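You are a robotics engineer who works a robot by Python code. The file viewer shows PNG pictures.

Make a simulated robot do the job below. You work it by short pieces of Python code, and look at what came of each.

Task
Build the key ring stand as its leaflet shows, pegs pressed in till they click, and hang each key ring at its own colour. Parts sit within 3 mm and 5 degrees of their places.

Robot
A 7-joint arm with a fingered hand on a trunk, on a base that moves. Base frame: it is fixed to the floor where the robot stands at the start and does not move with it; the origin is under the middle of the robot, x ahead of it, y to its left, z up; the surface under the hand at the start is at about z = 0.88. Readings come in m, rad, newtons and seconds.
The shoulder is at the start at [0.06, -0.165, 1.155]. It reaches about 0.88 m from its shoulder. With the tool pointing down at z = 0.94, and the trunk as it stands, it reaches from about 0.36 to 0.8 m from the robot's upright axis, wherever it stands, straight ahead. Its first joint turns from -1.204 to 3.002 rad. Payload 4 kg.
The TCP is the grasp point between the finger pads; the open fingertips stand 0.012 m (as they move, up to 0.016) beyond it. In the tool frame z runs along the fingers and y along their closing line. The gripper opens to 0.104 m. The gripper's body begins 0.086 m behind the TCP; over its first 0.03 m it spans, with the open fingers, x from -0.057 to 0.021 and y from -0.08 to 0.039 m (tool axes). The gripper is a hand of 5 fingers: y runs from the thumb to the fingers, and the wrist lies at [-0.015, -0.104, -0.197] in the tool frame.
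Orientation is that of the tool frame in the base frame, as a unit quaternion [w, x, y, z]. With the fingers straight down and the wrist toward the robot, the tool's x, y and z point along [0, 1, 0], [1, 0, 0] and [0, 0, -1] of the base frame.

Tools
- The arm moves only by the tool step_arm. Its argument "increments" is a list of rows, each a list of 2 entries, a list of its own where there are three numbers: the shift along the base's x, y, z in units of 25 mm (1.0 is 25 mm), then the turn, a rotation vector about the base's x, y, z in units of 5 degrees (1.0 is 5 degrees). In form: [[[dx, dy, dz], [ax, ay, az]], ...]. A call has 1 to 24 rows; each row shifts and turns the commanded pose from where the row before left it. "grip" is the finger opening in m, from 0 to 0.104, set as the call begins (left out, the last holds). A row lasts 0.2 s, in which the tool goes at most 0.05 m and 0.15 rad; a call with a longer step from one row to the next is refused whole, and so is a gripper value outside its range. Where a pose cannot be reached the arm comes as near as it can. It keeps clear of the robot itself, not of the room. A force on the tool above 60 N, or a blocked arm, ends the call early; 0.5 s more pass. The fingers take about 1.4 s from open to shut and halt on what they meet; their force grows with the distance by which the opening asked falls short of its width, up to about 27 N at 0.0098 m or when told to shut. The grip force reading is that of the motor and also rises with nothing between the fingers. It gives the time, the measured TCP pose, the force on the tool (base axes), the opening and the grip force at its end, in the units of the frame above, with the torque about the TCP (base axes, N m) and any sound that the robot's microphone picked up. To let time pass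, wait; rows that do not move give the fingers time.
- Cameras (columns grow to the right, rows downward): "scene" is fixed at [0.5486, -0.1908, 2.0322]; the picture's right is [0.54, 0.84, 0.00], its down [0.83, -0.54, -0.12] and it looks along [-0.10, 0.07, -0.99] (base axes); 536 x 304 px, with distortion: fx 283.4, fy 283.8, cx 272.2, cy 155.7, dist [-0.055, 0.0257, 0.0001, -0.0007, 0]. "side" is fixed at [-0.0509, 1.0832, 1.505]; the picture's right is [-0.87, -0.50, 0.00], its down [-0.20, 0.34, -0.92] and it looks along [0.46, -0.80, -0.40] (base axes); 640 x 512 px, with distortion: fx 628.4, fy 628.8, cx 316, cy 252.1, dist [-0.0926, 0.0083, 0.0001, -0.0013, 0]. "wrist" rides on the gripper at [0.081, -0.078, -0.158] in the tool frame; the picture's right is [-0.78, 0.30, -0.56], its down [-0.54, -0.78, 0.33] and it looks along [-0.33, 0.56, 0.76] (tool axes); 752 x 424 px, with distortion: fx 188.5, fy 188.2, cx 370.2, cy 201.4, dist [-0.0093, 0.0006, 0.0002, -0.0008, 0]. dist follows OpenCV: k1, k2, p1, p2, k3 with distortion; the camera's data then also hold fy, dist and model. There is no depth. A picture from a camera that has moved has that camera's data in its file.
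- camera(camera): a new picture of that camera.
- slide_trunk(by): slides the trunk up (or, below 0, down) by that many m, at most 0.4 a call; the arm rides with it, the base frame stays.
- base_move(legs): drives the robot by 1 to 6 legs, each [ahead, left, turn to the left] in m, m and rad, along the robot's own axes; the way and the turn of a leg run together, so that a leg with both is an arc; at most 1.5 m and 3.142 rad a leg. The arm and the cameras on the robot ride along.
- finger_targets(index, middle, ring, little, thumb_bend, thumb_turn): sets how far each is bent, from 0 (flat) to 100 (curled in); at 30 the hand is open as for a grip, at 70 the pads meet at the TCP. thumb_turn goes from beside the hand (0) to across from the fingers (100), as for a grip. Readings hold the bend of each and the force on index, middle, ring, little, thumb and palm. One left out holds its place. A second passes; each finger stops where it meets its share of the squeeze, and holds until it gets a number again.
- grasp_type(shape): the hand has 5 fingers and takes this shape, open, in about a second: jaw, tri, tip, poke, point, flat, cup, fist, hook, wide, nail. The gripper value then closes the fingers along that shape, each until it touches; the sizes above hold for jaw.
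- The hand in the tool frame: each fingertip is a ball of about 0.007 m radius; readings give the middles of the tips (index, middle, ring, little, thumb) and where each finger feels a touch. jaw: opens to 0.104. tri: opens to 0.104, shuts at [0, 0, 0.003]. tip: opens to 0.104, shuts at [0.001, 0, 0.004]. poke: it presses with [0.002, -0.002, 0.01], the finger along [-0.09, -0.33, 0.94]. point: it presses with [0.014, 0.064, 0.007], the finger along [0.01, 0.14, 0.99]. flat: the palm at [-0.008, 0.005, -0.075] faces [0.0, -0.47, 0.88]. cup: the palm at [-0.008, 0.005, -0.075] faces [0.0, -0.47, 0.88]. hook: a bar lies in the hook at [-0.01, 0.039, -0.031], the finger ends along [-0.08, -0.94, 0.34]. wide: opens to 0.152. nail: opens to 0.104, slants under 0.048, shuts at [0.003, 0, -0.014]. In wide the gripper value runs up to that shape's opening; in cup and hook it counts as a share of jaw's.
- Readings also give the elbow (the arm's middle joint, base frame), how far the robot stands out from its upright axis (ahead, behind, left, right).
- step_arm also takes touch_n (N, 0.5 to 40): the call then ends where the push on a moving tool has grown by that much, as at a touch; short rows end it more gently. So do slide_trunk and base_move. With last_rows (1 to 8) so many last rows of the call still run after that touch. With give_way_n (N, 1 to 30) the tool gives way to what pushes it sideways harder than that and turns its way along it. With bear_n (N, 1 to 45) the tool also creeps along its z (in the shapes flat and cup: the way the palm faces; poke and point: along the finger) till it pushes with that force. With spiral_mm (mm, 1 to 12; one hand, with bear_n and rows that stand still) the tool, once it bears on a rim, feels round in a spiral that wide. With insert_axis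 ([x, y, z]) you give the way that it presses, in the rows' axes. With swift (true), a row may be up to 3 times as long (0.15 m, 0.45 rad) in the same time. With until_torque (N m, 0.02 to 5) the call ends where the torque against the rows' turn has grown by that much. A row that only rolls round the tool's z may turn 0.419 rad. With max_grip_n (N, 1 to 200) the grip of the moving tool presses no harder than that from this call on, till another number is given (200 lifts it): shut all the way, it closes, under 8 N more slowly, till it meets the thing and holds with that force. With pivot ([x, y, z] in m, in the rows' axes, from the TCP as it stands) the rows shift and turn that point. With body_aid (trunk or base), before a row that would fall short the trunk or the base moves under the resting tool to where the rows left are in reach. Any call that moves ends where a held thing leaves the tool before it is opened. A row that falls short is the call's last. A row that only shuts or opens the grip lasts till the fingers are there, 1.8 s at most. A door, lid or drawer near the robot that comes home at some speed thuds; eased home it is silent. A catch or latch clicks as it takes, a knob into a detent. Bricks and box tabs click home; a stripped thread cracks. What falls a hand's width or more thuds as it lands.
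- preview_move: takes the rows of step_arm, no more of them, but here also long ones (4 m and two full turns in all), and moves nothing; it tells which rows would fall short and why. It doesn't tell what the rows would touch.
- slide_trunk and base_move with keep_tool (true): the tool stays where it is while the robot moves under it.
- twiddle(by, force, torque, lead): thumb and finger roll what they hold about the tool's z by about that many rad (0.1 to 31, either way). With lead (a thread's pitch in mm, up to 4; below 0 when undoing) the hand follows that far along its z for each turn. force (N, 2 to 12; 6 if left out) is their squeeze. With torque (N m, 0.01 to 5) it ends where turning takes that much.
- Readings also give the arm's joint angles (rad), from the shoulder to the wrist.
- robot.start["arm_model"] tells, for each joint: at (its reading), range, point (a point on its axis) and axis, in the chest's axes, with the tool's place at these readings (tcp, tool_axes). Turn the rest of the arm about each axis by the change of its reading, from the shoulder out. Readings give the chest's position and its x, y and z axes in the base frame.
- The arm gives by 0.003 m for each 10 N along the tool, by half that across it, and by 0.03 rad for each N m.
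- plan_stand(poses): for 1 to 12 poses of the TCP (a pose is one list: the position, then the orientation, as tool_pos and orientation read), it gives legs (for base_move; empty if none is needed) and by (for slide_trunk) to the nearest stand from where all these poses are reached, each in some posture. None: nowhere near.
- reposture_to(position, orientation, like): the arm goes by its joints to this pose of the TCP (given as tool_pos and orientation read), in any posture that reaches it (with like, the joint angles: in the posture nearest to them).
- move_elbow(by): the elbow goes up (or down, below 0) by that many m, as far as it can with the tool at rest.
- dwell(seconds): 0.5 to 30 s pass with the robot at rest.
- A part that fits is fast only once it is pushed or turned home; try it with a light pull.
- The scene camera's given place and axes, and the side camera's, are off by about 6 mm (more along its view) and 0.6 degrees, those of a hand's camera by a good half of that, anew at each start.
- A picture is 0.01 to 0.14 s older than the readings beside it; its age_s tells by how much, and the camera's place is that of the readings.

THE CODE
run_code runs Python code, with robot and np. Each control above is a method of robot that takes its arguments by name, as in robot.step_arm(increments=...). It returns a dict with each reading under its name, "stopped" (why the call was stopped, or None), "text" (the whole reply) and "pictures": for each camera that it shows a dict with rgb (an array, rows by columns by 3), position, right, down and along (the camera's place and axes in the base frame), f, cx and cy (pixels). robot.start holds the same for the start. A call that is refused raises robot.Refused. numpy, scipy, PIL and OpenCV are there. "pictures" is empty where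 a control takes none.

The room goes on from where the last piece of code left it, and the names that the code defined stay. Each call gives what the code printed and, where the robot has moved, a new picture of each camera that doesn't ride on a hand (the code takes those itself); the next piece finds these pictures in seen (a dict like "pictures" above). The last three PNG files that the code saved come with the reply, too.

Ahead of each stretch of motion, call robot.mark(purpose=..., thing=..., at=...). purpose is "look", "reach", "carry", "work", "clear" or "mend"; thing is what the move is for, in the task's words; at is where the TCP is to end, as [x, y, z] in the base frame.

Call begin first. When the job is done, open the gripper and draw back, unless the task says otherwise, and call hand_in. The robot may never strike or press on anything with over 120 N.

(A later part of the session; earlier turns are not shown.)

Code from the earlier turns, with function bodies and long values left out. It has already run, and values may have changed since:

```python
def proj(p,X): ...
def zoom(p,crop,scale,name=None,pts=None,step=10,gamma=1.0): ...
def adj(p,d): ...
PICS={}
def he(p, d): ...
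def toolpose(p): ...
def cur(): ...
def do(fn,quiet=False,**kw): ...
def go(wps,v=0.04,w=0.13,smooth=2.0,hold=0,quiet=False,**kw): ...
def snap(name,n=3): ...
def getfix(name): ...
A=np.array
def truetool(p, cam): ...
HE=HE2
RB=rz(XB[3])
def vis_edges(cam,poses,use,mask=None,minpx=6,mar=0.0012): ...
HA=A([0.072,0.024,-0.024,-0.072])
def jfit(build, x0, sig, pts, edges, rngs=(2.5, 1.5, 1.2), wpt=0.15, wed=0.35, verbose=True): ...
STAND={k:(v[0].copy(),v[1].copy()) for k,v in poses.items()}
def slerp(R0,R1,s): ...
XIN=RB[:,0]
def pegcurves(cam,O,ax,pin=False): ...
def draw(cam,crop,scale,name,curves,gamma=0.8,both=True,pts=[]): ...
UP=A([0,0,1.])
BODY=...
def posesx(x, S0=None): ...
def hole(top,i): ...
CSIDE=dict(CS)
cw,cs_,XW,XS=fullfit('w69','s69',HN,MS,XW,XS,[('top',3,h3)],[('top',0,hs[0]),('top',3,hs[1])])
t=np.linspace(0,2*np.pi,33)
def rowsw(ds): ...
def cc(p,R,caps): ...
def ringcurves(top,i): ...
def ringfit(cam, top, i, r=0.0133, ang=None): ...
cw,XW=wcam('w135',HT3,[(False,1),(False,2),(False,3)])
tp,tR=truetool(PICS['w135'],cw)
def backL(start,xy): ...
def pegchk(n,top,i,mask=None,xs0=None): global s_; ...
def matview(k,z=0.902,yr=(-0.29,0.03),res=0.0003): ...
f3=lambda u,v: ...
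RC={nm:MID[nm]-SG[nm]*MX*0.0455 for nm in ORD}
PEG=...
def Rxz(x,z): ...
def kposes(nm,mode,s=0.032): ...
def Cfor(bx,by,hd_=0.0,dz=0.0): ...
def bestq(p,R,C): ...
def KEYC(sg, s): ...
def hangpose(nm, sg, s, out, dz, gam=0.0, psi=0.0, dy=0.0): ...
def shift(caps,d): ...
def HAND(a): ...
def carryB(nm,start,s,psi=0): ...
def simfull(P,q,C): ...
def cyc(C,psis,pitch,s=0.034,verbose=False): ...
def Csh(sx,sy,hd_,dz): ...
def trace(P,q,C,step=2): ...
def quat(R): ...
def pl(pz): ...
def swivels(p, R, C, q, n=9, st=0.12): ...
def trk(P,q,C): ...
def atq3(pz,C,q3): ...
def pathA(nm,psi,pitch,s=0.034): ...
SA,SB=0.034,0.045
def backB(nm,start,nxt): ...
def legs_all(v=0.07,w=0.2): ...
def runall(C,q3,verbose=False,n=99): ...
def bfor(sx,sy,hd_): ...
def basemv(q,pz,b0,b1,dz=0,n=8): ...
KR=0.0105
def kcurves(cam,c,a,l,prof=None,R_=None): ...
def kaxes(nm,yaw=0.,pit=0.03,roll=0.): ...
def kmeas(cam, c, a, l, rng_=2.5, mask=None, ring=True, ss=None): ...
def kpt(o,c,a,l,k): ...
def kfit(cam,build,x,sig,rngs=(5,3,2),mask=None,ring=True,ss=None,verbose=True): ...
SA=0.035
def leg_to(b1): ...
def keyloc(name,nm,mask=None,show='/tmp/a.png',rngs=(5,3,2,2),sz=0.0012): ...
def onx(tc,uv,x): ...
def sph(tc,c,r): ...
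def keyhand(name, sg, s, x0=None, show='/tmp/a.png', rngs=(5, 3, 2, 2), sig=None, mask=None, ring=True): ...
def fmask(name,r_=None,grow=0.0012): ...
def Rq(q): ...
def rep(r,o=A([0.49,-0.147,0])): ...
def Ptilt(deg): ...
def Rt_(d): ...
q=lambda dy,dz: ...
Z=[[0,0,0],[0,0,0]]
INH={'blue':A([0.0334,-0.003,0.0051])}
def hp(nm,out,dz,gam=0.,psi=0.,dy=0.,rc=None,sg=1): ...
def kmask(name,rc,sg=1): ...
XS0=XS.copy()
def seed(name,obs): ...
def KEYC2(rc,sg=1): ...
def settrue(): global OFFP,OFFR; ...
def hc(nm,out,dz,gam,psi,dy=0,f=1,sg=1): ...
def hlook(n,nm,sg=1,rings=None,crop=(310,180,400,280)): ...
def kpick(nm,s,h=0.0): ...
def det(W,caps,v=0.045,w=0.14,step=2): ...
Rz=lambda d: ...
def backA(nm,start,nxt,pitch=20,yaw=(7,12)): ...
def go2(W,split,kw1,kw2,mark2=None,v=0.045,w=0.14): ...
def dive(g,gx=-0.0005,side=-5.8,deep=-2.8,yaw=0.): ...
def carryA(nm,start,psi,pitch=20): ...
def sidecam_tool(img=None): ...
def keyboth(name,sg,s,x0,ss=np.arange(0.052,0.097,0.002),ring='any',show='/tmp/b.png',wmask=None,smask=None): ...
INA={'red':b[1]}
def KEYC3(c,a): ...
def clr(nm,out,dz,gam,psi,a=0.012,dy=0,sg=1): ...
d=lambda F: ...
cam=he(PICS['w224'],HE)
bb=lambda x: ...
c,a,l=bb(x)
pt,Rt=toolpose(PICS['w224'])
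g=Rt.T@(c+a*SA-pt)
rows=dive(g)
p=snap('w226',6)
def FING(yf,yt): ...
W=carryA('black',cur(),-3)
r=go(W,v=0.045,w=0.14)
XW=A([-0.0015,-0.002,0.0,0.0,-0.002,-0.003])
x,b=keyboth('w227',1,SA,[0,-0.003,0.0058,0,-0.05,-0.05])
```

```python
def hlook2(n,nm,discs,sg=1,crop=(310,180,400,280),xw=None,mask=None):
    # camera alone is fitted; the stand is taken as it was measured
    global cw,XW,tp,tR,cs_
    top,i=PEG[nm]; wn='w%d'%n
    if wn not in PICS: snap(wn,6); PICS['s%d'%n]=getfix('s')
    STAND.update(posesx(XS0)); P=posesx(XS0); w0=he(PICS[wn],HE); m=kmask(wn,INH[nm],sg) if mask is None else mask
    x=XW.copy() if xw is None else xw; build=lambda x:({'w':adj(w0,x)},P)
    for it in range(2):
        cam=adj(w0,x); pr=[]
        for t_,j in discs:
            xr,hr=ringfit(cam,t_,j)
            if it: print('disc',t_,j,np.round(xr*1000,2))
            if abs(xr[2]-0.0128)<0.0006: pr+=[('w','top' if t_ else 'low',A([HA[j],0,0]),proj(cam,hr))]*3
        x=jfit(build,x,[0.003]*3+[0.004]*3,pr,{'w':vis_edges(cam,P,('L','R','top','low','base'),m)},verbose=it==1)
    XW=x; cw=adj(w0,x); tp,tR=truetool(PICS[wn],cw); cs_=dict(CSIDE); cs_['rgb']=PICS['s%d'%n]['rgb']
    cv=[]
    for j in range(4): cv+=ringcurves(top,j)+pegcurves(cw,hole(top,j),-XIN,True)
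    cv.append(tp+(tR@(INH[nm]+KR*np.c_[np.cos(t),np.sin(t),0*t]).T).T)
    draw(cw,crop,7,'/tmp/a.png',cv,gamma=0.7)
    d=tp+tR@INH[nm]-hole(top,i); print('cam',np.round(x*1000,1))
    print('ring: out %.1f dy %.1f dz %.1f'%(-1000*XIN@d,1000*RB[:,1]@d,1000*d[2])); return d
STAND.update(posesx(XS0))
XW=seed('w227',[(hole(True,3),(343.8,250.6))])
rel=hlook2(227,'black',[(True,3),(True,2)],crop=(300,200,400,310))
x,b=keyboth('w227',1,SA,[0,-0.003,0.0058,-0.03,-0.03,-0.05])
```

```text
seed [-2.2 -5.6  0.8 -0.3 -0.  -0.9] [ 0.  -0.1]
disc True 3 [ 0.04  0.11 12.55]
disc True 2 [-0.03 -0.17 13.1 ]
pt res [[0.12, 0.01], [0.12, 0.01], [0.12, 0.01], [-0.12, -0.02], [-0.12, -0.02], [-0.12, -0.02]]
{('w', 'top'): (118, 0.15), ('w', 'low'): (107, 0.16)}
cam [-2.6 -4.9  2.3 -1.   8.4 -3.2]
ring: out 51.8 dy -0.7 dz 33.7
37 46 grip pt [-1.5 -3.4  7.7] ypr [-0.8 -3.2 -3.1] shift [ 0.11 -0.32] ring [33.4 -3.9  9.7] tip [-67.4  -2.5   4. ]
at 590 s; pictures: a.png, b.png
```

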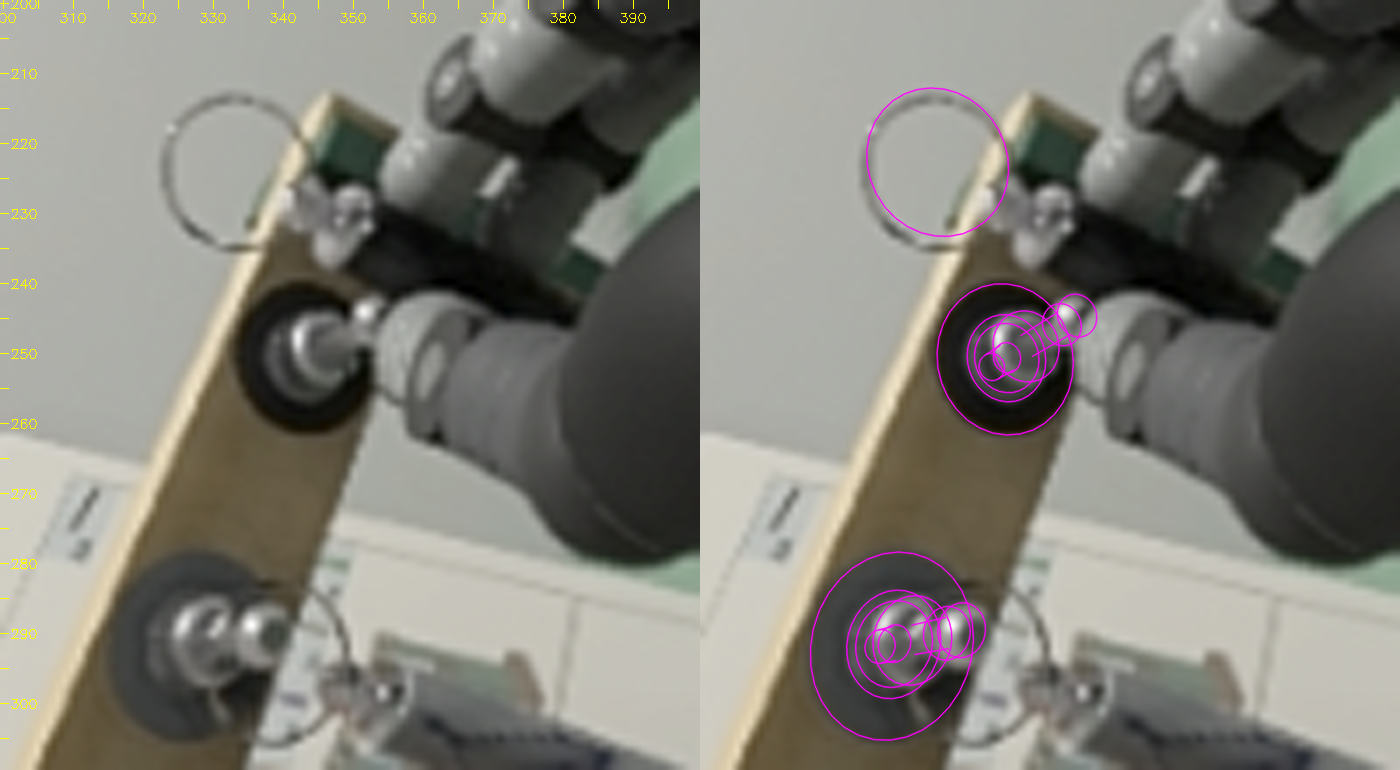

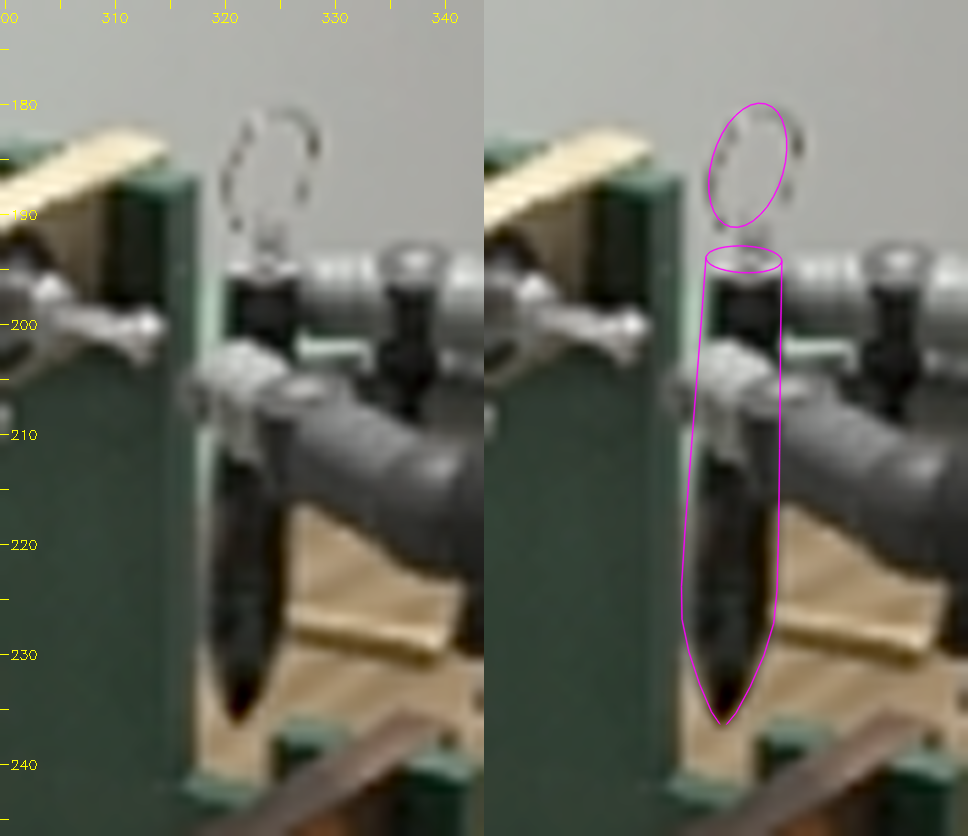

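```python
INH['black']=A([0.0339,-0.0046,0.0083]); a_=A([-0.067,-0.001,0.004])-INH['black']; INA['black']=a_/np.linalg.norm(a_)
def clr(nm,out,dz,gam,psi,dy=0,sg=1,fing=(0.011,-0.0125)):
    pose=hp(nm,out,dz,gam,psi,dy,sg=sg); h=cc(*pose,FING(*fing)); k=cc(*pose,KEYC3(INH[nm],INA[nm]))
    print('out %.0f dz %.0f gam %.0f'%(out*1000,dz*1000,gam),'hand',{k_:h[k_] for k_ in('sides','top','low','pegs','base','table')},'key',{k_:k[k_] for k_ in('sides','top','low','pegs','base')})
    return min(min(h.values()),k['low'],k['sides'])
SEQH=[(0.046,0.020,9),(0.0425,0.005,8),(0.038,-0.001,5),(0.027,-0.001,1),(0.0195,-0.0015,-3),(0.018,-0.0068,-4)]
m=[clr('black',*a_,-3,0.0012) for a_ in SEQH]
settrue()
if min(m)>3.5:
    r=go([hc('black',*a_,-3,dy=0.0012,f=f_) for a_,f_ in zip(SEQH,(1.3,1.2,1,0.9,0.8,0.5))],v=0.010,w=0.055,smooth=1.5); rep(r)
    rel=hlook2(228,'black',[(True,3),(True,2)],crop=(290,185,380,285))
    u=np.round(proj(cs_,hole(True,3))).astype(int); zoom(cs_,(u[0]-20,u[1]-22,u[0]+40,u[1]+26),14,'/tmp/c.png',gamma=0.7,step=5)
```

```text
out 46 dz 20 gam 9 hand {'sides': 17.4, 'top': 34.5, 'low': 24.9, 'pegs': 9.7, 'base': 131.2, 'table': 133.9} key {'sides': 20.7, 'top': 34.8, 'low': 10.2, 'pegs': 5.7, 'base': 136.4}
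out 42 dz 5 gam 8 hand {'sides': 7.9, 'top': 34.1, 'low': 17.1, 'pegs': 11.9, 'base': 117.6, 'table': 122.3} key {'sides': 17.6, 'top': 34.0, 'low': 6.7, 'pegs': 5.2, 'base': 121.2}
out 38 dz -1 gam 5 hand {'sides': 7.0, 'top': 32.7, 'low': 16.3, 'pegs': 8.9, 'base': 116.4, 'table': 126.7} key {'sides': 17.3, 'top': 31.2, 'low': 5.7, 'pegs': 6.6, 'base': 114.9}
out 27 dz -1 gam 1 hand {'sides': 4.9, 'top': 24.2, 'low': 11.2, 'pegs': 11.3, 'base': 122.5, 'table': 140.9} key {'sides': 18.1, 'top': 21.2, 'low': 11.2, 'pegs': 2.8, 'base': 114.8}
out 20 dz -2 gam -3 hand {'sides': 5.9, 'top': 19.6, 'low': 10.0, 'pegs': 12.7, 'base': 128.9, 'table': 154.8} key {'sides': 18.1, 'top': 14.7, 'low': 13.2, 'pegs': 2.3, 'base': 114.7}
out 18 dz -7 gam -4 hand {'sides': 4.0, 'top': 21.4, 'low': 8.3, 'pegs': 9.2, 'base': 125.5, 'table': 153.1} key {'sides': 17.7, 'top': 14.4, 'low': 13.3, 'pegs': -1.6, 'base': 109.6}
cmd-true [1.1 3.2 1.5] [-0.14 -0.71  0.21]
t 592.0 | stopped None | tool_pos [0.4992, 0.1334, 1.0859] | ft_force [-0.8, 0.0, 1.2] | moment [0.01, 0.0, 0.04] | width 0.0072 | grip_force 7.6 | finger forces [4.2, 2.9, 0.1, 0.1, 6.5, 0.0] | joint angles [0.754, 0.014, -0.592, 1.578, -1.164, -1.775, 2.503] | elbow [0.1659, 0.0229, 0.9169]
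    touch : [[0.0076, 0.006, 0.0055], [-0.0088, 0.0061, 0.0048], None, None, [0.0001, -0.0067, 0.005]]
   err mm [ 1.5  1.5 -3.5] deg [0.26 0.07 0.12]
   t 592.0 tilt -0.3 TCP (280.0,1085.9) w 0.0072 F [-0.8, 0.0, 1.2] [4.2, 2.9, 0.1, 0.1, 6.5, 0.0]
     tips (269.3,1093.3) (268.5,1076.7) (292.5,1085.9) tool [[10.2, 4.1], [11.2, 4.3], [-13.0, 3.8]] touch [(0, '(273.3,1093.1)'), (1, '(273.5,1076.8)'), (4, '(286.1,1085.7)')]
disc True 3 [-0.18  0.03 12.79]
disc True 2 [-0.2   0.06 13.01]
pt res [[0.01, 0.05], [0.01, 0.05], [0.01, 0.05], [0.07, 0.04], [0.07, 0.04], [0.07, 0.04]]
{('w', 'R'): (28, 0.18), ('w', 'top'): (124, 0.17), ('w', 'low'): (114, 0.2)}
cam [-2.  -2.5  2.  -2.   7.3 -4.7]
ring: out 18.8 dy 2.6 dz -7.6
at 592 s; pictures: scene, side, a.png, c.png
```

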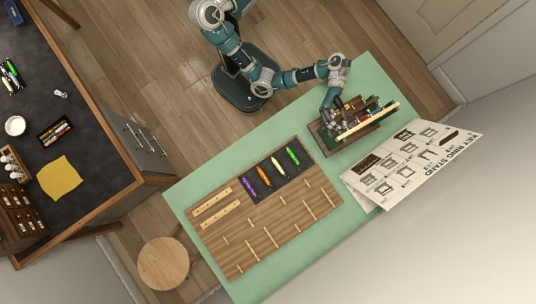

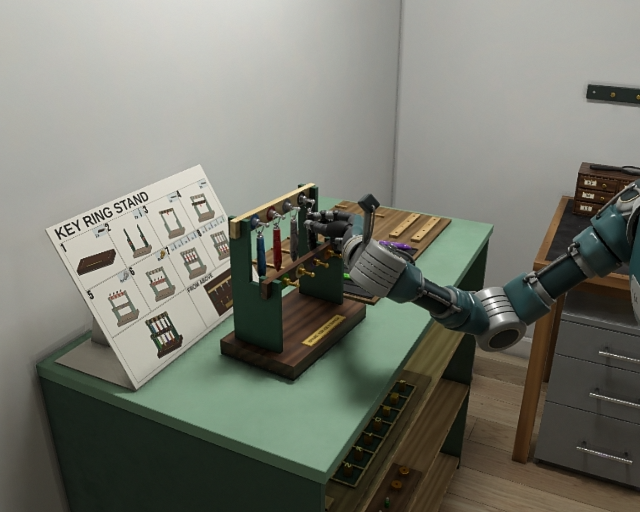

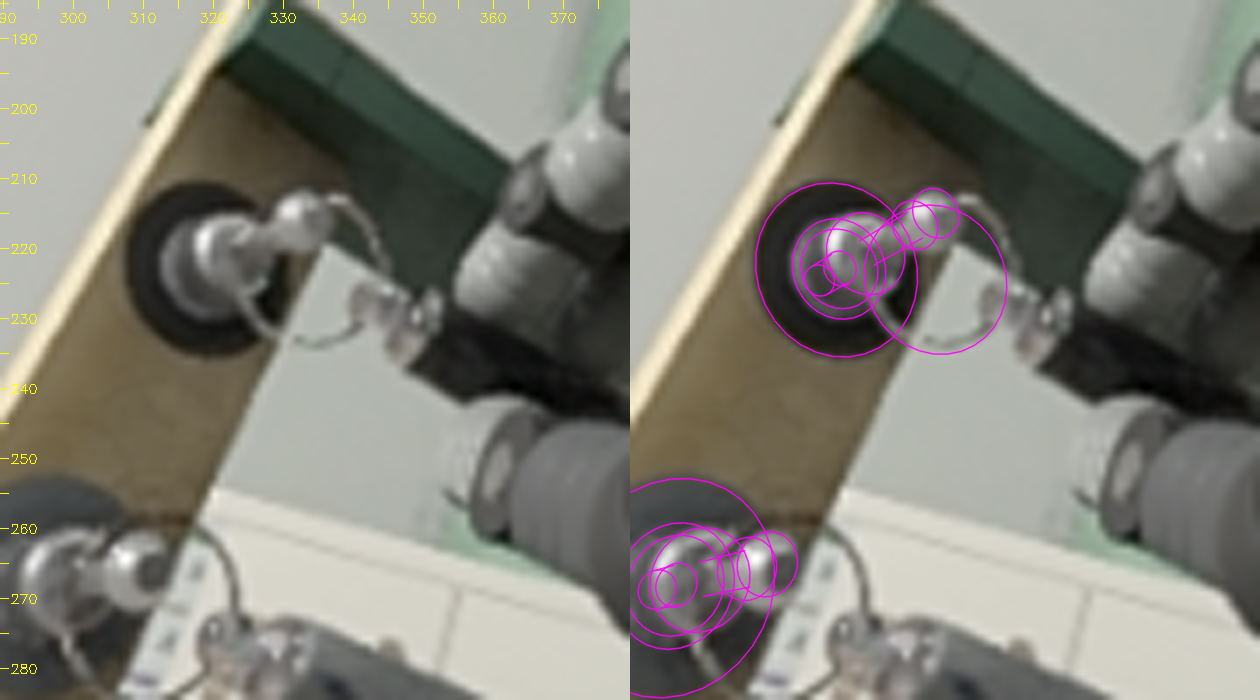

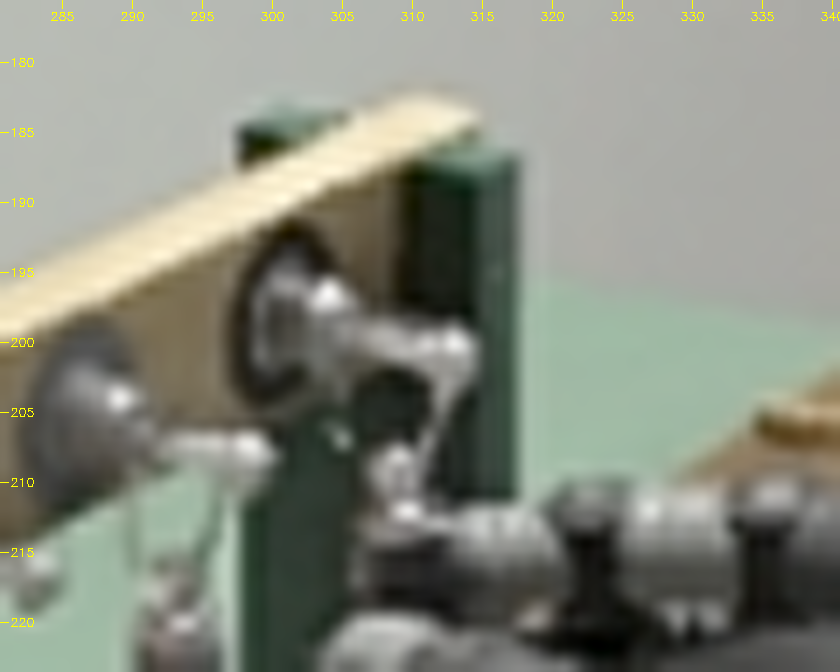

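```python
robot.mark(purpose='clear',thing='black key ring',at=[float(x) for x in cur()[0]-XIN*0.035])
r=do('step_arm',increments=[Z,Z],grip=0.0165); rep(r)
p=snap('w229',4); zoom(p,(290,185,380,275),8,'/tmp/a.png',gamma=0.7)
p0,R0=cur(); W=backA('black',cur(),'green',yaw=(0,6)); W[0]=(p0-XIN*0.032+UP*0.016+A([0,0.001,0]),R0,0.6); W[1]=(A([0.44,p0[1]-0.04,1.13]),W[1][1]); det(W,FING(0.015,-0.016),step=1)
```

```text
t 593.8 | stopped None | tool_pos [0.4995, 0.1333, 1.0862] | ft_force [-0.4, 0.4, -0.3] | moment [0.0, -0.02, -0.01] | width 0.0144 | grip_force 0.1 | finger forces [0.1, 0.0, 0.0, 0.0, 0.0, 0.1] | joint angles [0.754, 0.014, -0.59, 1.576, -1.162, -1.775, 2.505] | elbow [0.166, 0.0199, 0.9163]
    mean force : [0.08, 0.0, -0.07]
   t 593.8 tilt -0.3 TCP (279.9,1086.2) w 0.0144 F [-0.4, 0.4, -0.3] [0.1, 0.0, 0.0, 0.0, 0.0, 0.1]
     tips (264.8,1094.2) (262.6,1076.7) (296.0,1086.3) tool [[14.6, 4.2], [17.1, 4.0], [-16.6, 3.7]] touch []
30 err 0.0001 margin 0.20 [0.061 0.059 0.15 ]
0 [0.49  0.131 1.095] [ 0.75  0.02 -0.59  1.61 -1.17 -1.79  2.47] sides 9.7
1 [0.475 0.131 1.103] [ 0.74  0.02 -0.61  1.68 -1.18 -1.81  2.42] pegs 14.2
2 [0.461 0.125 1.112] [ 0.72  0.06 -0.61  1.79 -1.15 -1.81  2.3 ] pegs 23.5
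3 [0.453 0.113 1.119] [ 0.69  0.12 -0.6   1.92 -1.07 -1.78  2.15] pegs 31.2
4 [0.445 0.1   1.125] [ 0.67  0.19 -0.58  2.05 -0.95 -1.75  2.01] pegs 39.1
5 [0.441 0.089 1.127] [ 0.65  0.26 -0.54  2.14 -0.83 -1.73  1.87] pegs 47.8
6 [0.441 0.08  1.125] [ 0.65  0.32 -0.5   2.19 -0.71 -1.72  1.75] sides 51.8
7 [0.441 0.072 1.121] [ 0.65  0.38 -0.47  2.23 -0.58 -1.72  1.64] sides 53.2
8 [0.442 0.063 1.116] [ 0.65  0.43 -0.43  2.26 -0.44 -1.71  1.53] sides 51.9
9 [0.442 0.055 1.112] [ 0.66  0.49 -0.39  2.27 -0.31 -1.71  1.42] sides 50.5
10 [0.442 0.046 1.108] [ 0.67  0.55 -0.35  2.28 -0.17 -1.72  1.31] low 50.6
11 [0.443 0.038 1.104] [ 0.69  0.6  -0.32  2.27 -0.03 -1.72  1.21] low 53.5
12 [0.443 0.029 1.1  ] [ 0.71  0.65 -0.29  2.25  0.1  -1.73  1.11] low 59.0
13 [0.444 0.021 1.096] [ 0.74  0.69 -0.28  2.23  0.21 -1.73  1.  ] low 65.7
14 [0.444 0.013 1.092] [ 0.77  0.73 -0.28  2.19  0.32 -1.74  0.89] low 69.9
15 [0.445 0.004 1.087] [ 0.8   0.77 -0.28  2.15  0.42 -1.75  0.78] low 72.6
16 [ 0.447 -0.002  1.081] [ 0.8   0.8  -0.27  2.12  0.52 -1.72  0.67] low 73.5
17 [ 0.451 -0.006  1.071] [ 0.76  0.84 -0.23  2.08  0.64 -1.63  0.55] low 72.3
18 [ 0.455 -0.009  1.06 ] [ 0.73  0.86 -0.2   2.03  0.76 -1.55  0.41] low 70.0
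19 [ 0.459 -0.012  1.049] [ 0.71  0.89 -0.18  1.97  0.88 -1.48  0.26] low 68.4
20 [ 0.464 -0.016  1.039] [ 0.71  0.9  -0.17  1.89  1.   -1.44  0.09] low 67.5
21 [ 0.468 -0.019  1.028] [ 0.72  0.9  -0.18  1.81  1.11 -1.43 -0.08] low 66.1
22 [ 0.472 -0.022  1.017] [ 0.74  0.89 -0.2   1.72  1.21 -1.45 -0.25] low 66.4
23 [ 0.476 -0.025  1.007] [ 0.78  0.88 -0.22  1.62  1.29 -1.48 -0.43] low 67.8
24 [ 0.481 -0.029  0.996] [ 0.83  0.86 -0.26  1.51  1.36 -1.54 -0.59] low 69.6
25 [ 0.485 -0.032  0.985] [ 0.89  0.83 -0.3   1.4   1.4  -1.6  -0.76] low 72.3
26 [ 0.489 -0.035  0.974] [ 0.95  0.8  -0.34  1.28  1.42 -1.68 -0.91] low 76.8
27 [ 0.492 -0.038  0.958] [ 0.99  0.77 -0.39  1.17  1.43 -1.73 -1.05] table 61.3
28 [ 0.494 -0.039  0.943] [ 1.    0.75 -0.41  1.11  1.43 -1.74 -1.14] table 45.3
29 [ 0.495 -0.04   0.936] [ 1.    0.74 -0.42  1.09  1.43 -1.75 -1.17] table 38.6
at 594 s; pictures: scene, side, a.png
```

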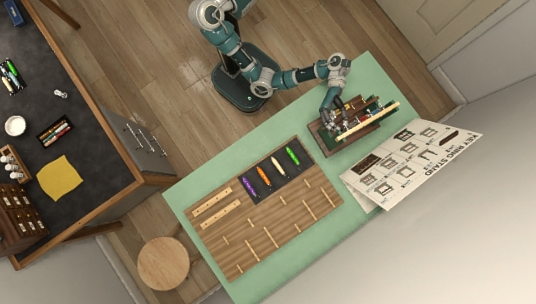

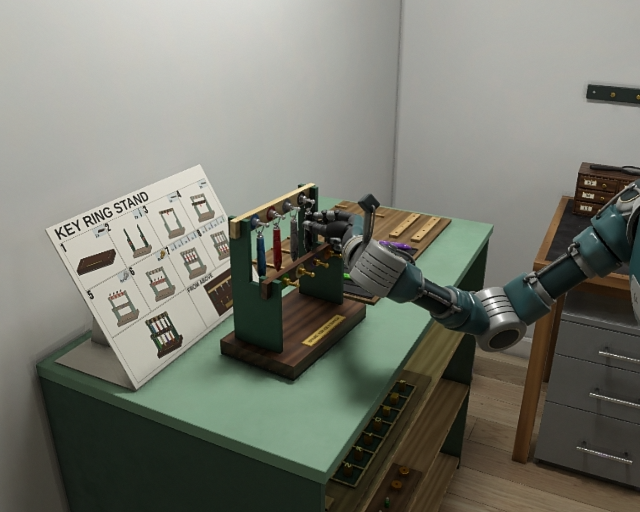

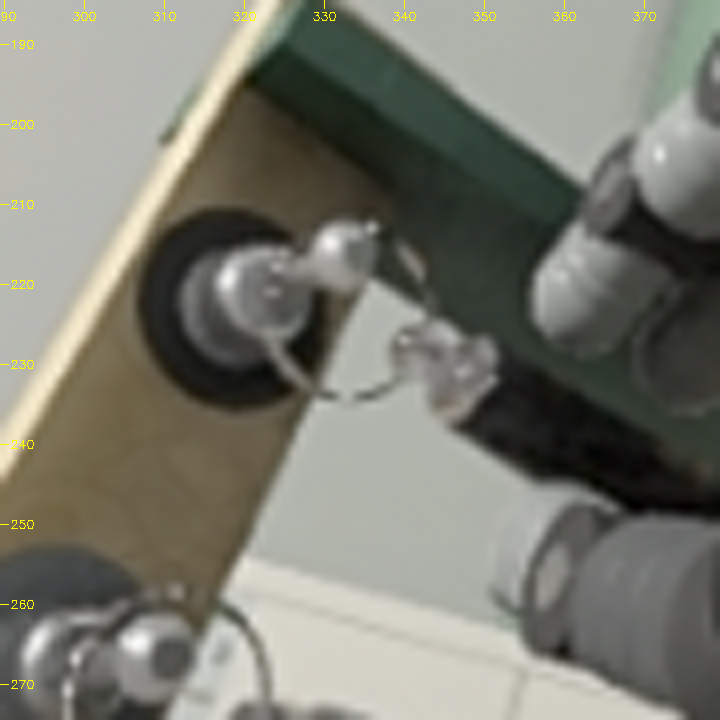

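```python
r=go2(W,8,{},dict(grip=0.015),dict(purpose='reach',thing='green key ring',at=[float(x) for x in kpick('green',SB)[0]])); rep(r)
p=snap('w230',8); c,a,l,g=keyloc('w230','green',mask=fmask('w230'),rngs=(5,4,3,2,2),show=None)
cam=he(p,HE); draw(cam,(300,195,420,290),6,'/tmp/a.png',kcurves(cam,c,a,l),gamma=0.7)
s_=dict(CSIDE); s_['rgb']=getfix('s')['rgb']; zoom(s_,(215,170,345,310),6,'/tmp/b.png',gamma=0.7)
```

```text
t 596.0 | stopped None | tool_pos [0.4441, 0.0736, 1.1151] | ft_force [0.9, -0.5, -0.6] | moment [-0.03, -0.01, 0.0] | width 0.0144 | grip_force 0.0 | finger forces [0.0, 0.1, 0.0, 0.0, 0.0, 0.0] | joint angles [0.651, 0.374, -0.485, 2.22, -0.586, -1.721, 1.649] | elbow [0.1643, -0.1052, 0.9091]
t 601.0 | stopped None | tool_pos [0.4968, -0.0377, 0.9323] | ft_force [0.0, 0.3, 0.6] | moment [-0.02, 0.03, 0.0] | width 0.0134 | grip_force 0.0 | finger forces [0.0, 0.0, 0.0, 0.1, 0.0, 0.1] | joint angles [1.0, 0.742, -0.433, 1.101, 1.435, -1.731, -1.157] | elbow [0.2151, -0.2025, 1.0314]
   t 601.0 tilt -1.3 TCP (109.1,932.3) w 0.0134 F [0.0, 0.3, 0.6] [0.0, 0.0, 0.0, 0.1, 0.0, 0.1]
     tips (123.6,927.8) (123.4,927.9) (92.5,929.5) tool [[14.6, 4.2], [14.4, 4.1], [-16.5, 3.2]] touch []
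n body 48 ring 0, med res 0.15 px
w230 green ring [ 0.5406 -0.041   0.8978] x [ 0.9  0.  -1.2 21.3 33.2  0. ] grip point in tool [ 0.2 -4.3 34.2] axis [ 0.999 -0.021 -0.031]
at 601 s; pictures: scene, side, a.png, b.png
```

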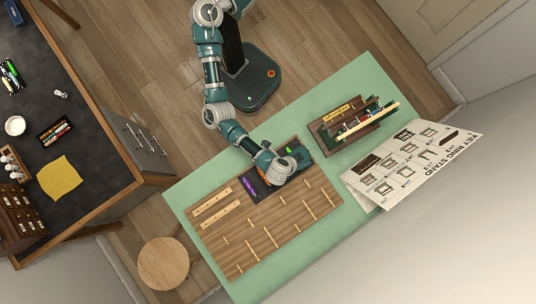

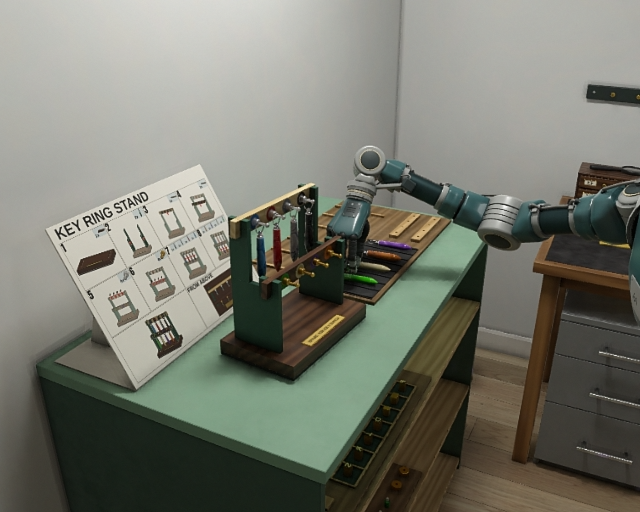

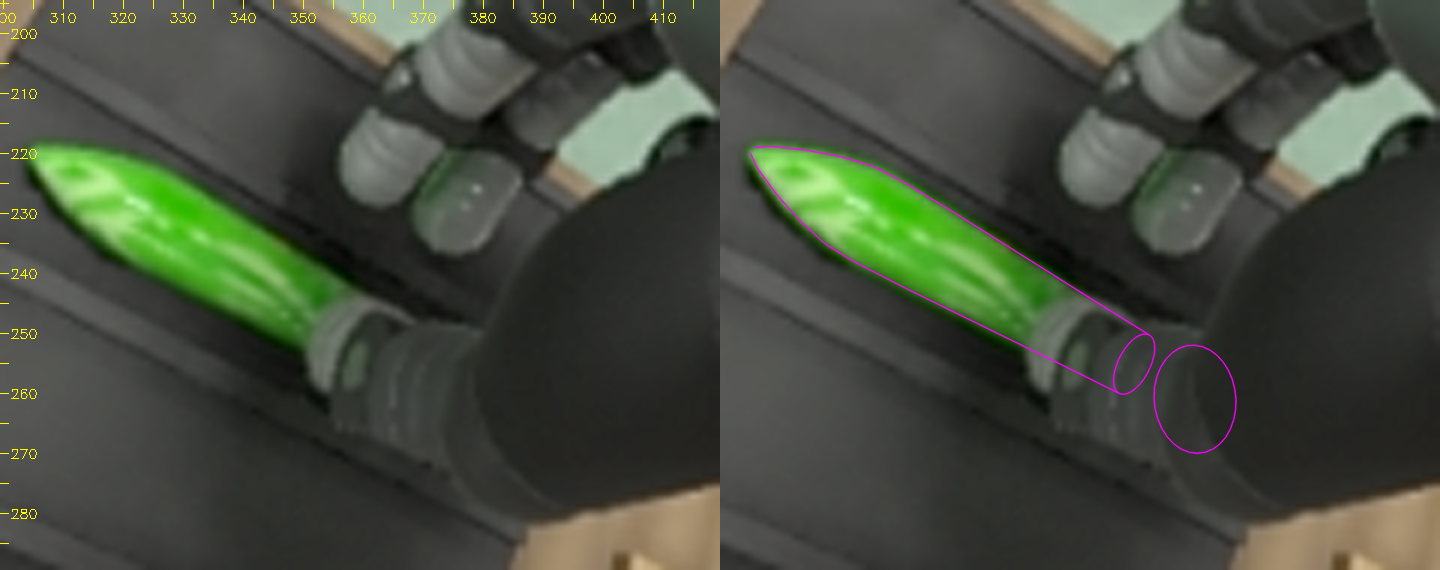

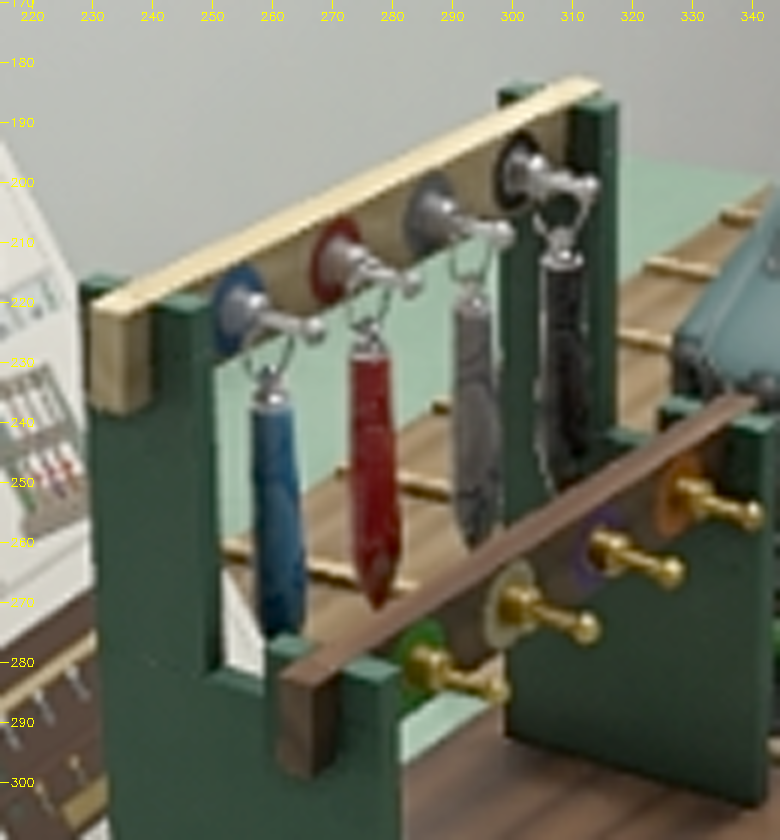

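```python
print(BODY)
INH['green']=A([-0.045,-0.0028,0.007]); INA['green']=A([1,0,-0.03])/np.linalg.norm([1,0,-0.03])
def carryB(nm,start,psi=0,out=0.045):
    p0,R0=start; e,Re=hp(nm,out,-0.001,0,psi,sg=-1)
    return [(p0+A([0,0.002,0.035]),slerp(R0,Re,0.02),0.6),(A([0.44,0.55*p0[1]+0.02,1.02]),slerp(R0,Re,0.55)),(A([0.385,0.5*(0.06+e[1]-0.03),1.01]),slerp(R0,Re,0.95)),(e-XIN*0.02-A([0,0.004,0]),Re,0.6),(e,Re,0.5)]
st=kpick('green',SB,0.01)
W=[st]+carryB('green',st); det(W,FING(0.0115,-0.013)+KEYC3(INH['green'],INA['green']),step=1)
for psi in(-8,0,8):
    for a_ in[(0.045,-0.001,0),(0.016,-0.007,0)]: clr('green',*a_,psi,sg=-1)
```

```text
[((0.01, 0.026, -0.086), (-0.044, 0.02, -0.092), 0.013), ((0.01, 0.026, -0.086), (0.002, -0.038, -0.126), 0.014), ((-0.044, 0.02, -0.092), (-0.032, -0.038, -0.126), 0.014), ((-0.015, -0.053, -0.122), (-0.015, -0.085, -0.17), 0.031), ((-0.015, -0.104, -0.197), (-0.015, -0.104, -0.197), 0.053), ((0.086, -0.086, -0.168), (0.086, -0.086, -0.168), 0.021)]
20 err 0.0001 margin 0.17 [0.013 0.123 0.081]
0 [ 0.495 -0.04   0.93 ] [ 0.99  0.75 -0.43  1.1   1.43 -1.73 -1.16] table 33.1
1 [ 0.494 -0.039  0.934] [ 0.99  0.75 -0.43  1.12  1.43 -1.72 -1.15] table 37.0
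2 [ 0.491 -0.036  0.951] [ 0.96  0.78 -0.41  1.23  1.44 -1.7  -1.12] table 52.5
3 [ 0.484 -0.031  0.965] [ 0.89  0.83 -0.36  1.4   1.43 -1.62 -1.08] table 62.4
4 [ 0.475 -0.025  0.976] [ 0.8   0.88 -0.31  1.57  1.4  -1.53 -1.06] low 68.4
5 [ 0.466 -0.019  0.988] [ 0.71  0.92 -0.26  1.73  1.36 -1.42 -1.03] low 61.3
6 [ 0.456 -0.013  0.999] [ 0.62  0.96 -0.21  1.87  1.29 -1.32 -1.01] low 56.5
7 [ 0.447 -0.006  1.01 ] [ 0.53  0.99 -0.16  2.    1.21 -1.22 -0.99] low 54.3
8 [0.437 0.01  1.017] [ 0.44  0.98 -0.14  2.12  1.07 -1.12 -0.95] low 47.2
9 [0.426 0.039 1.017] [ 0.39  0.92 -0.18  2.22  0.85 -1.06 -0.9 ] sides 32.5
10 [0.414 0.073 1.015] [ 0.36  0.82 -0.25  2.3   0.58 -1.03 -0.86] sides 18.0
11 [0.402 0.108 1.013] [ 0.32  0.69 -0.34  2.34  0.3  -0.98 -0.87] pegs 21.5
12 [0.391 0.142 1.011] [ 0.28  0.57 -0.43  2.33  0.06 -0.92 -0.9 ] pegs 25.4
13 [0.387 0.171 1.007] [ 0.28  0.47 -0.5   2.29 -0.1  -0.87 -0.92] pegs 33.8
14 [0.389 0.198 1.003] [ 0.3   0.39 -0.55  2.23 -0.18 -0.85 -0.93] pegs 32.7
15 [0.392 0.224 0.998] [ 0.31  0.32 -0.59  2.16 -0.25 -0.83 -0.93] pegs 31.2
16 [0.395 0.25  0.993] [ 0.33  0.25 -0.62  2.09 -0.32 -0.8  -0.93] base 27.7
17 [0.402 0.271 0.99 ] [ 0.35  0.19 -0.64  2.02 -0.37 -0.77 -0.93] base 21.6
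18 [0.412 0.28  0.988] [ 0.38  0.17 -0.64  1.97 -0.38 -0.75 -0.92] pegs 16.7
19 [0.418 0.281 0.988] [ 0.39  0.17 -0.64  1.95 -0.37 -0.74 -0.92] pegs 12.2
out 45 dz -1 gam 0 hand {'sides': 28.2, 'top': 150.9, 'low': 42.8, 'pegs': 29.1, 'base': 57.3, 'table': 26.9} key {'sides': 34.2, 'top': 126.5, 'low': 39.5, 'pegs': 12.1, 'base': 18.9}
out 16 dz -7 gam 0 hand {'sides': 1.6, 'top': 138.2, 'low': 25.1, 'pegs': 30.4, 'base': 51.3, 'table': -1.0} key {'sides': 17.3, 'top': 108.0, 'low': 11.8, 'pegs': -1.2, 'base': 12.9}
out 45 dz -1 gam 0 hand {'sides': 29.1, 'top': 152.0, 'low': 44.3, 'pegs': 29.8, 'base': 57.3, 'table': 20.2} key {'sides': 35.4, 'top': 126.5, 'low': 39.5, 'pegs': 12.2, 'base': 18.9}
out 16 dz -7 gam 0 hand {'sides': 5.2, 'top': 139.1, 'low': 26.0, 'pegs': 30.8, 'base': 51.3, 'table': -5.7} key {'sides': 17.3, 'top': 108.0, 'low': 11.8, 'pegs': -1.2, 'base': 12.9}
out 45 dz -1 gam 0 hand {'sides': 30.3, 'top': 153.1, 'low': 45.8, 'pegs': 30.4, 'base': 57.4, 'table': 10.9} key {'sides': 35.9, 'top': 126.5, 'low': 39.5, 'pegs': 12.1, 'base': 18.9}
out 16 dz -7 gam 0 hand {'sides': 8.3, 'top': 140.0, 'low': 26.9, 'pegs': 30.9, 'base': 51.3, 'table': -7.6} key {'sides': 17.6, 'top': 108.0, 'low': 11.8, 'pegs': -1.2, 'base': 12.9}
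at 601 s; pictures: none, as the robot has not moved
```

```python
for nm,psis in(('green',(6,10)),('cream',(0,)),('purple',(0,)),('orange',(0,-4,-8))):
    INH[nm]=A([-0.040,-0.0028,0.007]); INA[nm]=A([1,0,-0.03])/np.linalg.norm([1,0,-0.03])
    for psi in psis:
        print(nm,psi)
        for a_ in[(0.017,-0.007,-5)]: clr(nm,*a_,psi,sg=-1); clr(nm,*a_,psi,sg=-1,fing=(0.0155,-0.0167))
```

```text
green 6
out 17 dz -7 gam -5 hand {'sides': 10.6, 'top': 137.4, 'low': 25.0, 'pegs': 26.6, 'base': 57.4, 'table': 14.8} key {'sides': 17.7, 'top': 108.1, 'low': 13.9, 'pegs': -1.3, 'base': 13.5}
out 17 dz -7 gam -5 hand {'sides': 8.3, 'top': 137.7, 'low': 25.3, 'pegs': 27.8, 'base': 57.4, 'table': 14.8} key {'sides': 17.7, 'top': 108.1, 'low': 13.9, 'pegs': -1.3, 'base': 13.5}
green 10
out 17 dz -7 gam -5 hand {'sides': 11.9, 'top': 137.8, 'low': 25.6, 'pegs': 26.5, 'base': 57.4, 'table': 13.4} key {'sides': 17.9, 'top': 108.1, 'low': 13.9, 'pegs': -1.4, 'base': 13.5}
out 17 dz -7 gam -5 hand {'sides': 9.4, 'top': 138.3, 'low': 26.1, 'pegs': 27.6, 'base': 57.4, 'table': 13.4} key {'sides': 17.9, 'top': 108.1, 'low': 13.9, 'pegs': -1.4, 'base': 13.5}
cream 0
out 17 dz -7 gam -5 hand {'sides': 45.9, 'top': 136.7, 'low': 24.1, 'pegs': 26.7, 'base': 57.4, 'table': 20.2} key {'sides': 65.2, 'top': 108.0, 'low': 13.7, 'pegs': -1.3, 'base': 13.5}
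out 17 dz -7 gam -5 hand {'sides': 43.0, 'top': 136.7, 'low': 24.1, 'pegs': 27.1, 'base': 57.4, 'table': 20.2} key {'sides': 65.2, 'top': 108.0, 'low': 13.7, 'pegs': -1.3, 'base': 13.5}
purple 0
out 17 dz -7 gam -5 hand {'sides': 51.6, 'top': 136.6, 'low': 24.0, 'pegs': 26.7, 'base': 57.4, 'table': 22.8} key {'sides': 64.4, 'top': 107.9, 'low': 13.6, 'pegs': -1.3, 'base': 13.5}
out 17 dz -7 gam -5 hand {'sides': 47.9, 'top': 136.6, 'low': 24.0, 'pegs': 27.1, 'base': 57.4, 'table': 22.8} key {'sides': 64.4, 'top': 107.9, 'low': 13.6, 'pegs': -1.3, 'base': 13.5}
orange 0
out 17 dz -7 gam -5 hand {'sides': 9.8, 'top': 136.5, 'low': 23.9, 'pegs': 26.7, 'base': 57.4, 'table': 25.7} key {'sides': 16.6, 'top': 107.8, 'low': 13.5, 'pegs': -1.3, 'base': 13.5}
out 17 dz -7 gam -5 hand {'sides': 6.4, 'top': 136.5, 'low': 23.9, 'pegs': 27.1, 'base': 57.4, 'table': 25.7} key {'sides': 16.6, 'top': 107.8, 'low': 13.5, 'pegs': -1.3, 'base': 13.5}
orange -4
out 17 dz -7 gam -5 hand {'sides': 10.7, 'top': 136.0, 'low': 23.3, 'pegs': 26.7, 'base': 57.4, 'table': 28.5} key {'sides': 16.7, 'top': 107.8, 'low': 13.5, 'pegs': -1.3, 'base': 13.5}
out 17 dz -7 gam -5 hand {'sides': 6.7, 'top': 135.8, 'low': 23.1, 'pegs': 26.0, 'base': 57.4, 'table': 28.5} key {'sides': 16.7, 'top': 107.8, 'low': 13.5, 'pegs': -1.3, 'base': 13.5}
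orange -8
out 17 dz -7 gam -5 hand {'sides': 10.9, 'top': 135.6, 'low': 22.7, 'pegs': 25.9, 'base': 57.4, 'table': 30.9} key {'sides': 17.0, 'top': 107.8, 'low': 13.5, 'pegs': -1.3, 'base': 13.5}
out 17 dz -7 gam -5 hand {'sides': 7.2, 'top': 135.2, 'low': 22.3, 'pegs': 25.0, 'base': 57.4, 'table': 30.9} key {'sides': 17.0, 'top': 107.8, 'low': 13.5, 'pegs': -1.3, 'base': 13.5}
at 601 s; pictures: none, as the robot has not moved
```

```python
rows=dive(g,gx=0.0045); r=do('step_arm',increments=rows); rep(r)
p=snap('w231',4); zoom(p,(300,180,410,280),7,'/tmp/a.png',gamma=0.7)
```

```text
t 602.9 | stopped None | tool_pos [0.5016, -0.0465, 0.9036] | ft_force [-0.5, 0.7, 3.8] | moment [0.04, -0.02, -0.02] | width 0.0165 | grip_force 0.0 | finger forces [1.9, 1.4, 0.1, 0.0, 1.0, 0.0] | joint angles [0.965, 0.738, -0.431, 1.051, 1.424, -1.693, -1.225] | elbow [0.2095, -0.2024, 1.019]
    touch : [[0.0081, 0.0153, 0.0124], [-0.0131, 0.0121, 0.0114], None, None, [0.0004, -0.014, 0.0093]]
   t 602.9 tilt -1.1 TCP (100.1,903.6) w 0.0165 F [-0.5, 0.7, 3.8] [1.9, 1.4, 0.1, 0.0, 1.0, 0.0]
     tips (114.6,899.1) (114.5,899.2) (84.1,900.7) tool [[14.6, 4.2], [14.4, 4.1], [-16.0, 3.2]] touch [(0, '(115.2,890.9)'), (1, '(112.0,892.0)'), (4, '(86.0,894.6)')]
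at 603 s; pictures: scene, side, a.png
```

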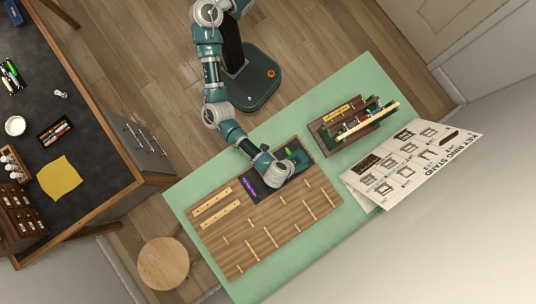

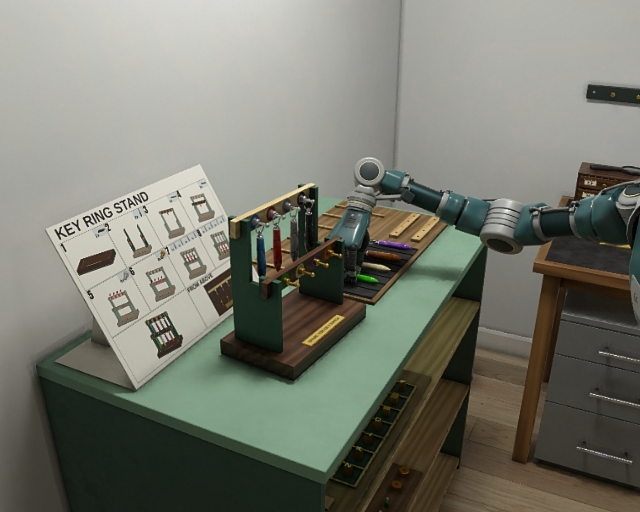

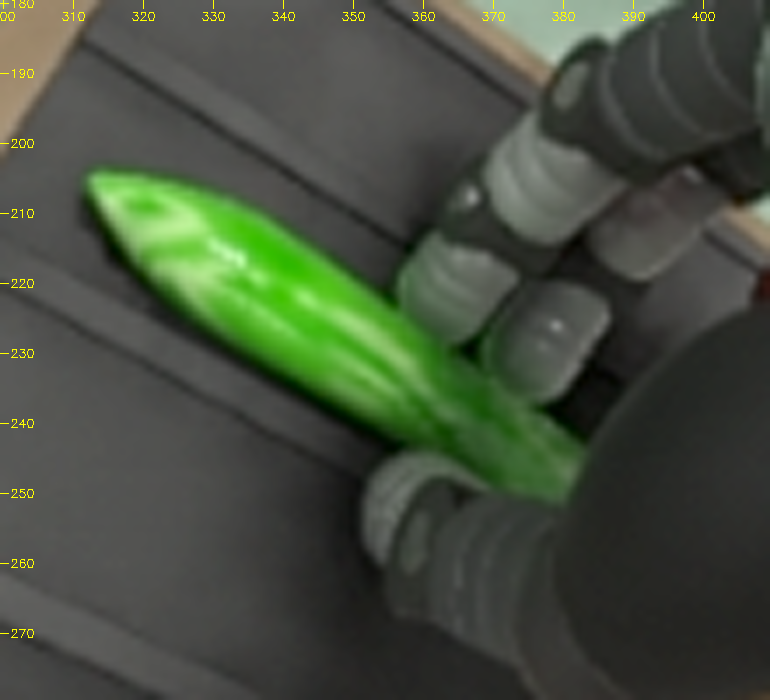

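```python
r=do('step_arm',increments=[Z],grip=0.0,max_grip_n=7.5); rep(r)
robot.mark(purpose='carry',thing='green key ring',at=[float(x) for x in hp('green',0.017,-0.007,-5,6,sg=-1)[0]])
r=do('step_arm',increments=rowsw([[0,0,2],[0,0.3,3.5],[0,0.7,4.5]])); rep(r)
p=snap('w232',6); S_=0.040
x,b=keyhand('w232',-1,S_,x0=[0,-0.0026,0.0056,0,0.0,0],mask=fmask('w232'),sig=[0.003,0.001,0.001,0.04,0.04,0.05],rngs=(4,3,2,2),ring=False)
INH['green']=b[0]; INA['green']=b[1]
def carryB(nm,start,psi=0,out=0.045,gam=-4):
    p0,R0=start; e,Re=hp(nm,out,-0.001,gam,psi,sg=-1)
    return [(p0+A([-0.002,0.002,0.03]),slerp(R0,Re,0.02),0.6),(A([0.44,0.55*p0[1]+0.02,1.025]),slerp(R0,Re,0.55)),(A([0.38,0.5*(0.06+e[1]-0.03),1.015]),slerp(R0,Re,0.95)),(e-XIN*0.02-A([0,0.004,0]),Re,0.6),(e,Re,0.5)]
W=carryB('green',cur(),6); det(W,FING(0.0115,-0.013)+KEYC3(INH['green'],INA['green']),step=1)
```

```text
t 603.7 | stopped None | tool_pos [0.5018, -0.0464, 0.9036] | ft_force [-0.7, -1.7, 4.3] | moment [-0.05, 0.02, -0.01] | width 0.0109 | grip_force 7.5 | finger forces [2.5, 1.5, 0.0, 0.0, 6.4, 0.0] | joint angles [0.965, 0.738, -0.433, 1.052, 1.422, -1.693, -1.223] | elbow [0.2095, -0.2024, 1.019]
    mean force : [-0.31, -0.15, 4.23]
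    touch : [[0.0068, 0.0087, 0.0074], [-0.0098, 0.0045, 0.0037], None, None, [-0.0005, -0.0107, 0.0071]]
   t 603.7 tilt -1.3 TCP (100.2,903.6) w 0.0109 F [-0.7, -1.7, 4.3] [2.5, 1.5, 0.0, 0.0, 6.4, 0.0]
     tips (112.1,899.4) (111.1,898.7) (84.9,900.3) tool [[12.0, 3.9], [11.0, 4.7], [-15.3, 3.6]] touch [(0, '(108.8,896.0)'), (1, '(104.6,899.8)'), (4, '(89.4,896.7)')]
t 604.9 | stopped None | tool_pos [0.5027, -0.0466, 0.9107] | ft_force [0.2, -0.8, -0.4] | moment [0.02, 0.05, 0.0] | width 0.0099 | grip_force 7.2 | finger forces [3.3, 3.6, 0.0, 0.0, 6.8, 0.0] | joint angles [0.977, 0.738, -0.431, 1.058, 1.424, -1.705, -1.211] | elbow [0.2124, -0.2031, 1.0254]
    touch : [[0.0095, 0.0059, 0.0034], [-0.0072, 0.0063, 0.0041], None, None, [-0.0004, -0.0075, 0.0036]]
   t 604.9 tilt -1.3 TCP (100.0,910.7) w 0.0099 F [0.2, -0.8, -0.4] [3.3, 3.6, 0.0, 0.0, 6.8, 0.0]
     tips (111.9,906.5) (110.9,905.8) (86.1,907.9) tool [[12.0, 3.9], [11.0, 4.7], [-13.8, 3.1]] touch [(0, '(105.8,907.2)'), (1, '(106.2,906.5)'), (4, '(92.4,907.3)')]
n body 38 ring 0, med res 0.20 px
w232 grip pt mm [-0.3 -2.5  5.8] yaw,pitch,roll deg [ 1.   0.5 -0. ] ring [-40.3  -3.2   6.1]
19 err 0.0001 margin 0.17 [0.026 0.127 0.095]
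0 [ 0.499 -0.047  0.923] [ 0.99  0.75 -0.43  1.07  1.43 -1.72 -1.2 ] table 26.0
1 [ 0.496 -0.045  0.94 ] [ 0.98  0.77 -0.41  1.14  1.43 -1.72 -1.17] table 41.6
2 [ 0.489 -0.04   0.958] [ 0.93  0.81 -0.37  1.3   1.44 -1.67 -1.13] table 55.7
3 [ 0.479 -0.033  0.971] [ 0.84  0.86 -0.32  1.49  1.43 -1.57 -1.1 ] table 63.5
4 [ 0.469 -0.026  0.985] [ 0.74  0.91 -0.26  1.65  1.41 -1.48 -1.09] low 69.1
5 [ 0.459 -0.019  0.998] [ 0.65  0.95 -0.2   1.8   1.37 -1.38 -1.08] low 63.1
6 [ 0.449 -0.012  1.012] [ 0.56  0.98 -0.14  1.93  1.32 -1.27 -1.07] low 60.0
7 [0.439 0.003 1.021] [ 0.47  0.98 -0.1   2.05  1.22 -1.17 -1.05] low 53.1
8 [0.426 0.032 1.023] [ 0.4   0.94 -0.11  2.17  1.04 -1.08 -1.01] low 37.7
9 [0.412 0.069 1.02 ] [ 0.37  0.85 -0.18  2.27  0.8  -1.02 -0.96] sides 22.2
10 [0.398 0.106 1.018] [ 0.33  0.73 -0.27  2.33  0.54 -0.97 -0.96] pegs 24.0
11 [0.387 0.141 1.015] [ 0.3   0.61 -0.36  2.34  0.3  -0.92 -0.99] pegs 29.3
12 [0.383 0.172 1.012] [ 0.3   0.51 -0.44  2.31  0.15 -0.88 -1.01] pegs 36.9
13 [0.386 0.198 1.008] [ 0.32  0.43 -0.49  2.26  0.07 -0.87 -1.03] pegs 35.7
14 [0.389 0.224 1.003] [ 0.34  0.36 -0.53  2.2   0.01 -0.85 -1.04] pegs 33.2
15 [0.392 0.25  0.998] [ 0.36  0.29 -0.57  2.13 -0.06 -0.83 -1.05] base 31.1
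16 [0.4   0.271 0.995] [ 0.38  0.24 -0.59  2.06 -0.1  -0.79 -1.05] base 24.0
17 [0.41  0.28  0.994] [ 0.41  0.22 -0.6   2.01 -0.1  -0.77 -1.05] pegs 17.3
18 [0.416 0.281 0.994] [ 0.42  0.22 -0.6   2.   -0.09 -0.76 -1.05] pegs 12.6
at 605 s; pictures: scene, side, a.png
```

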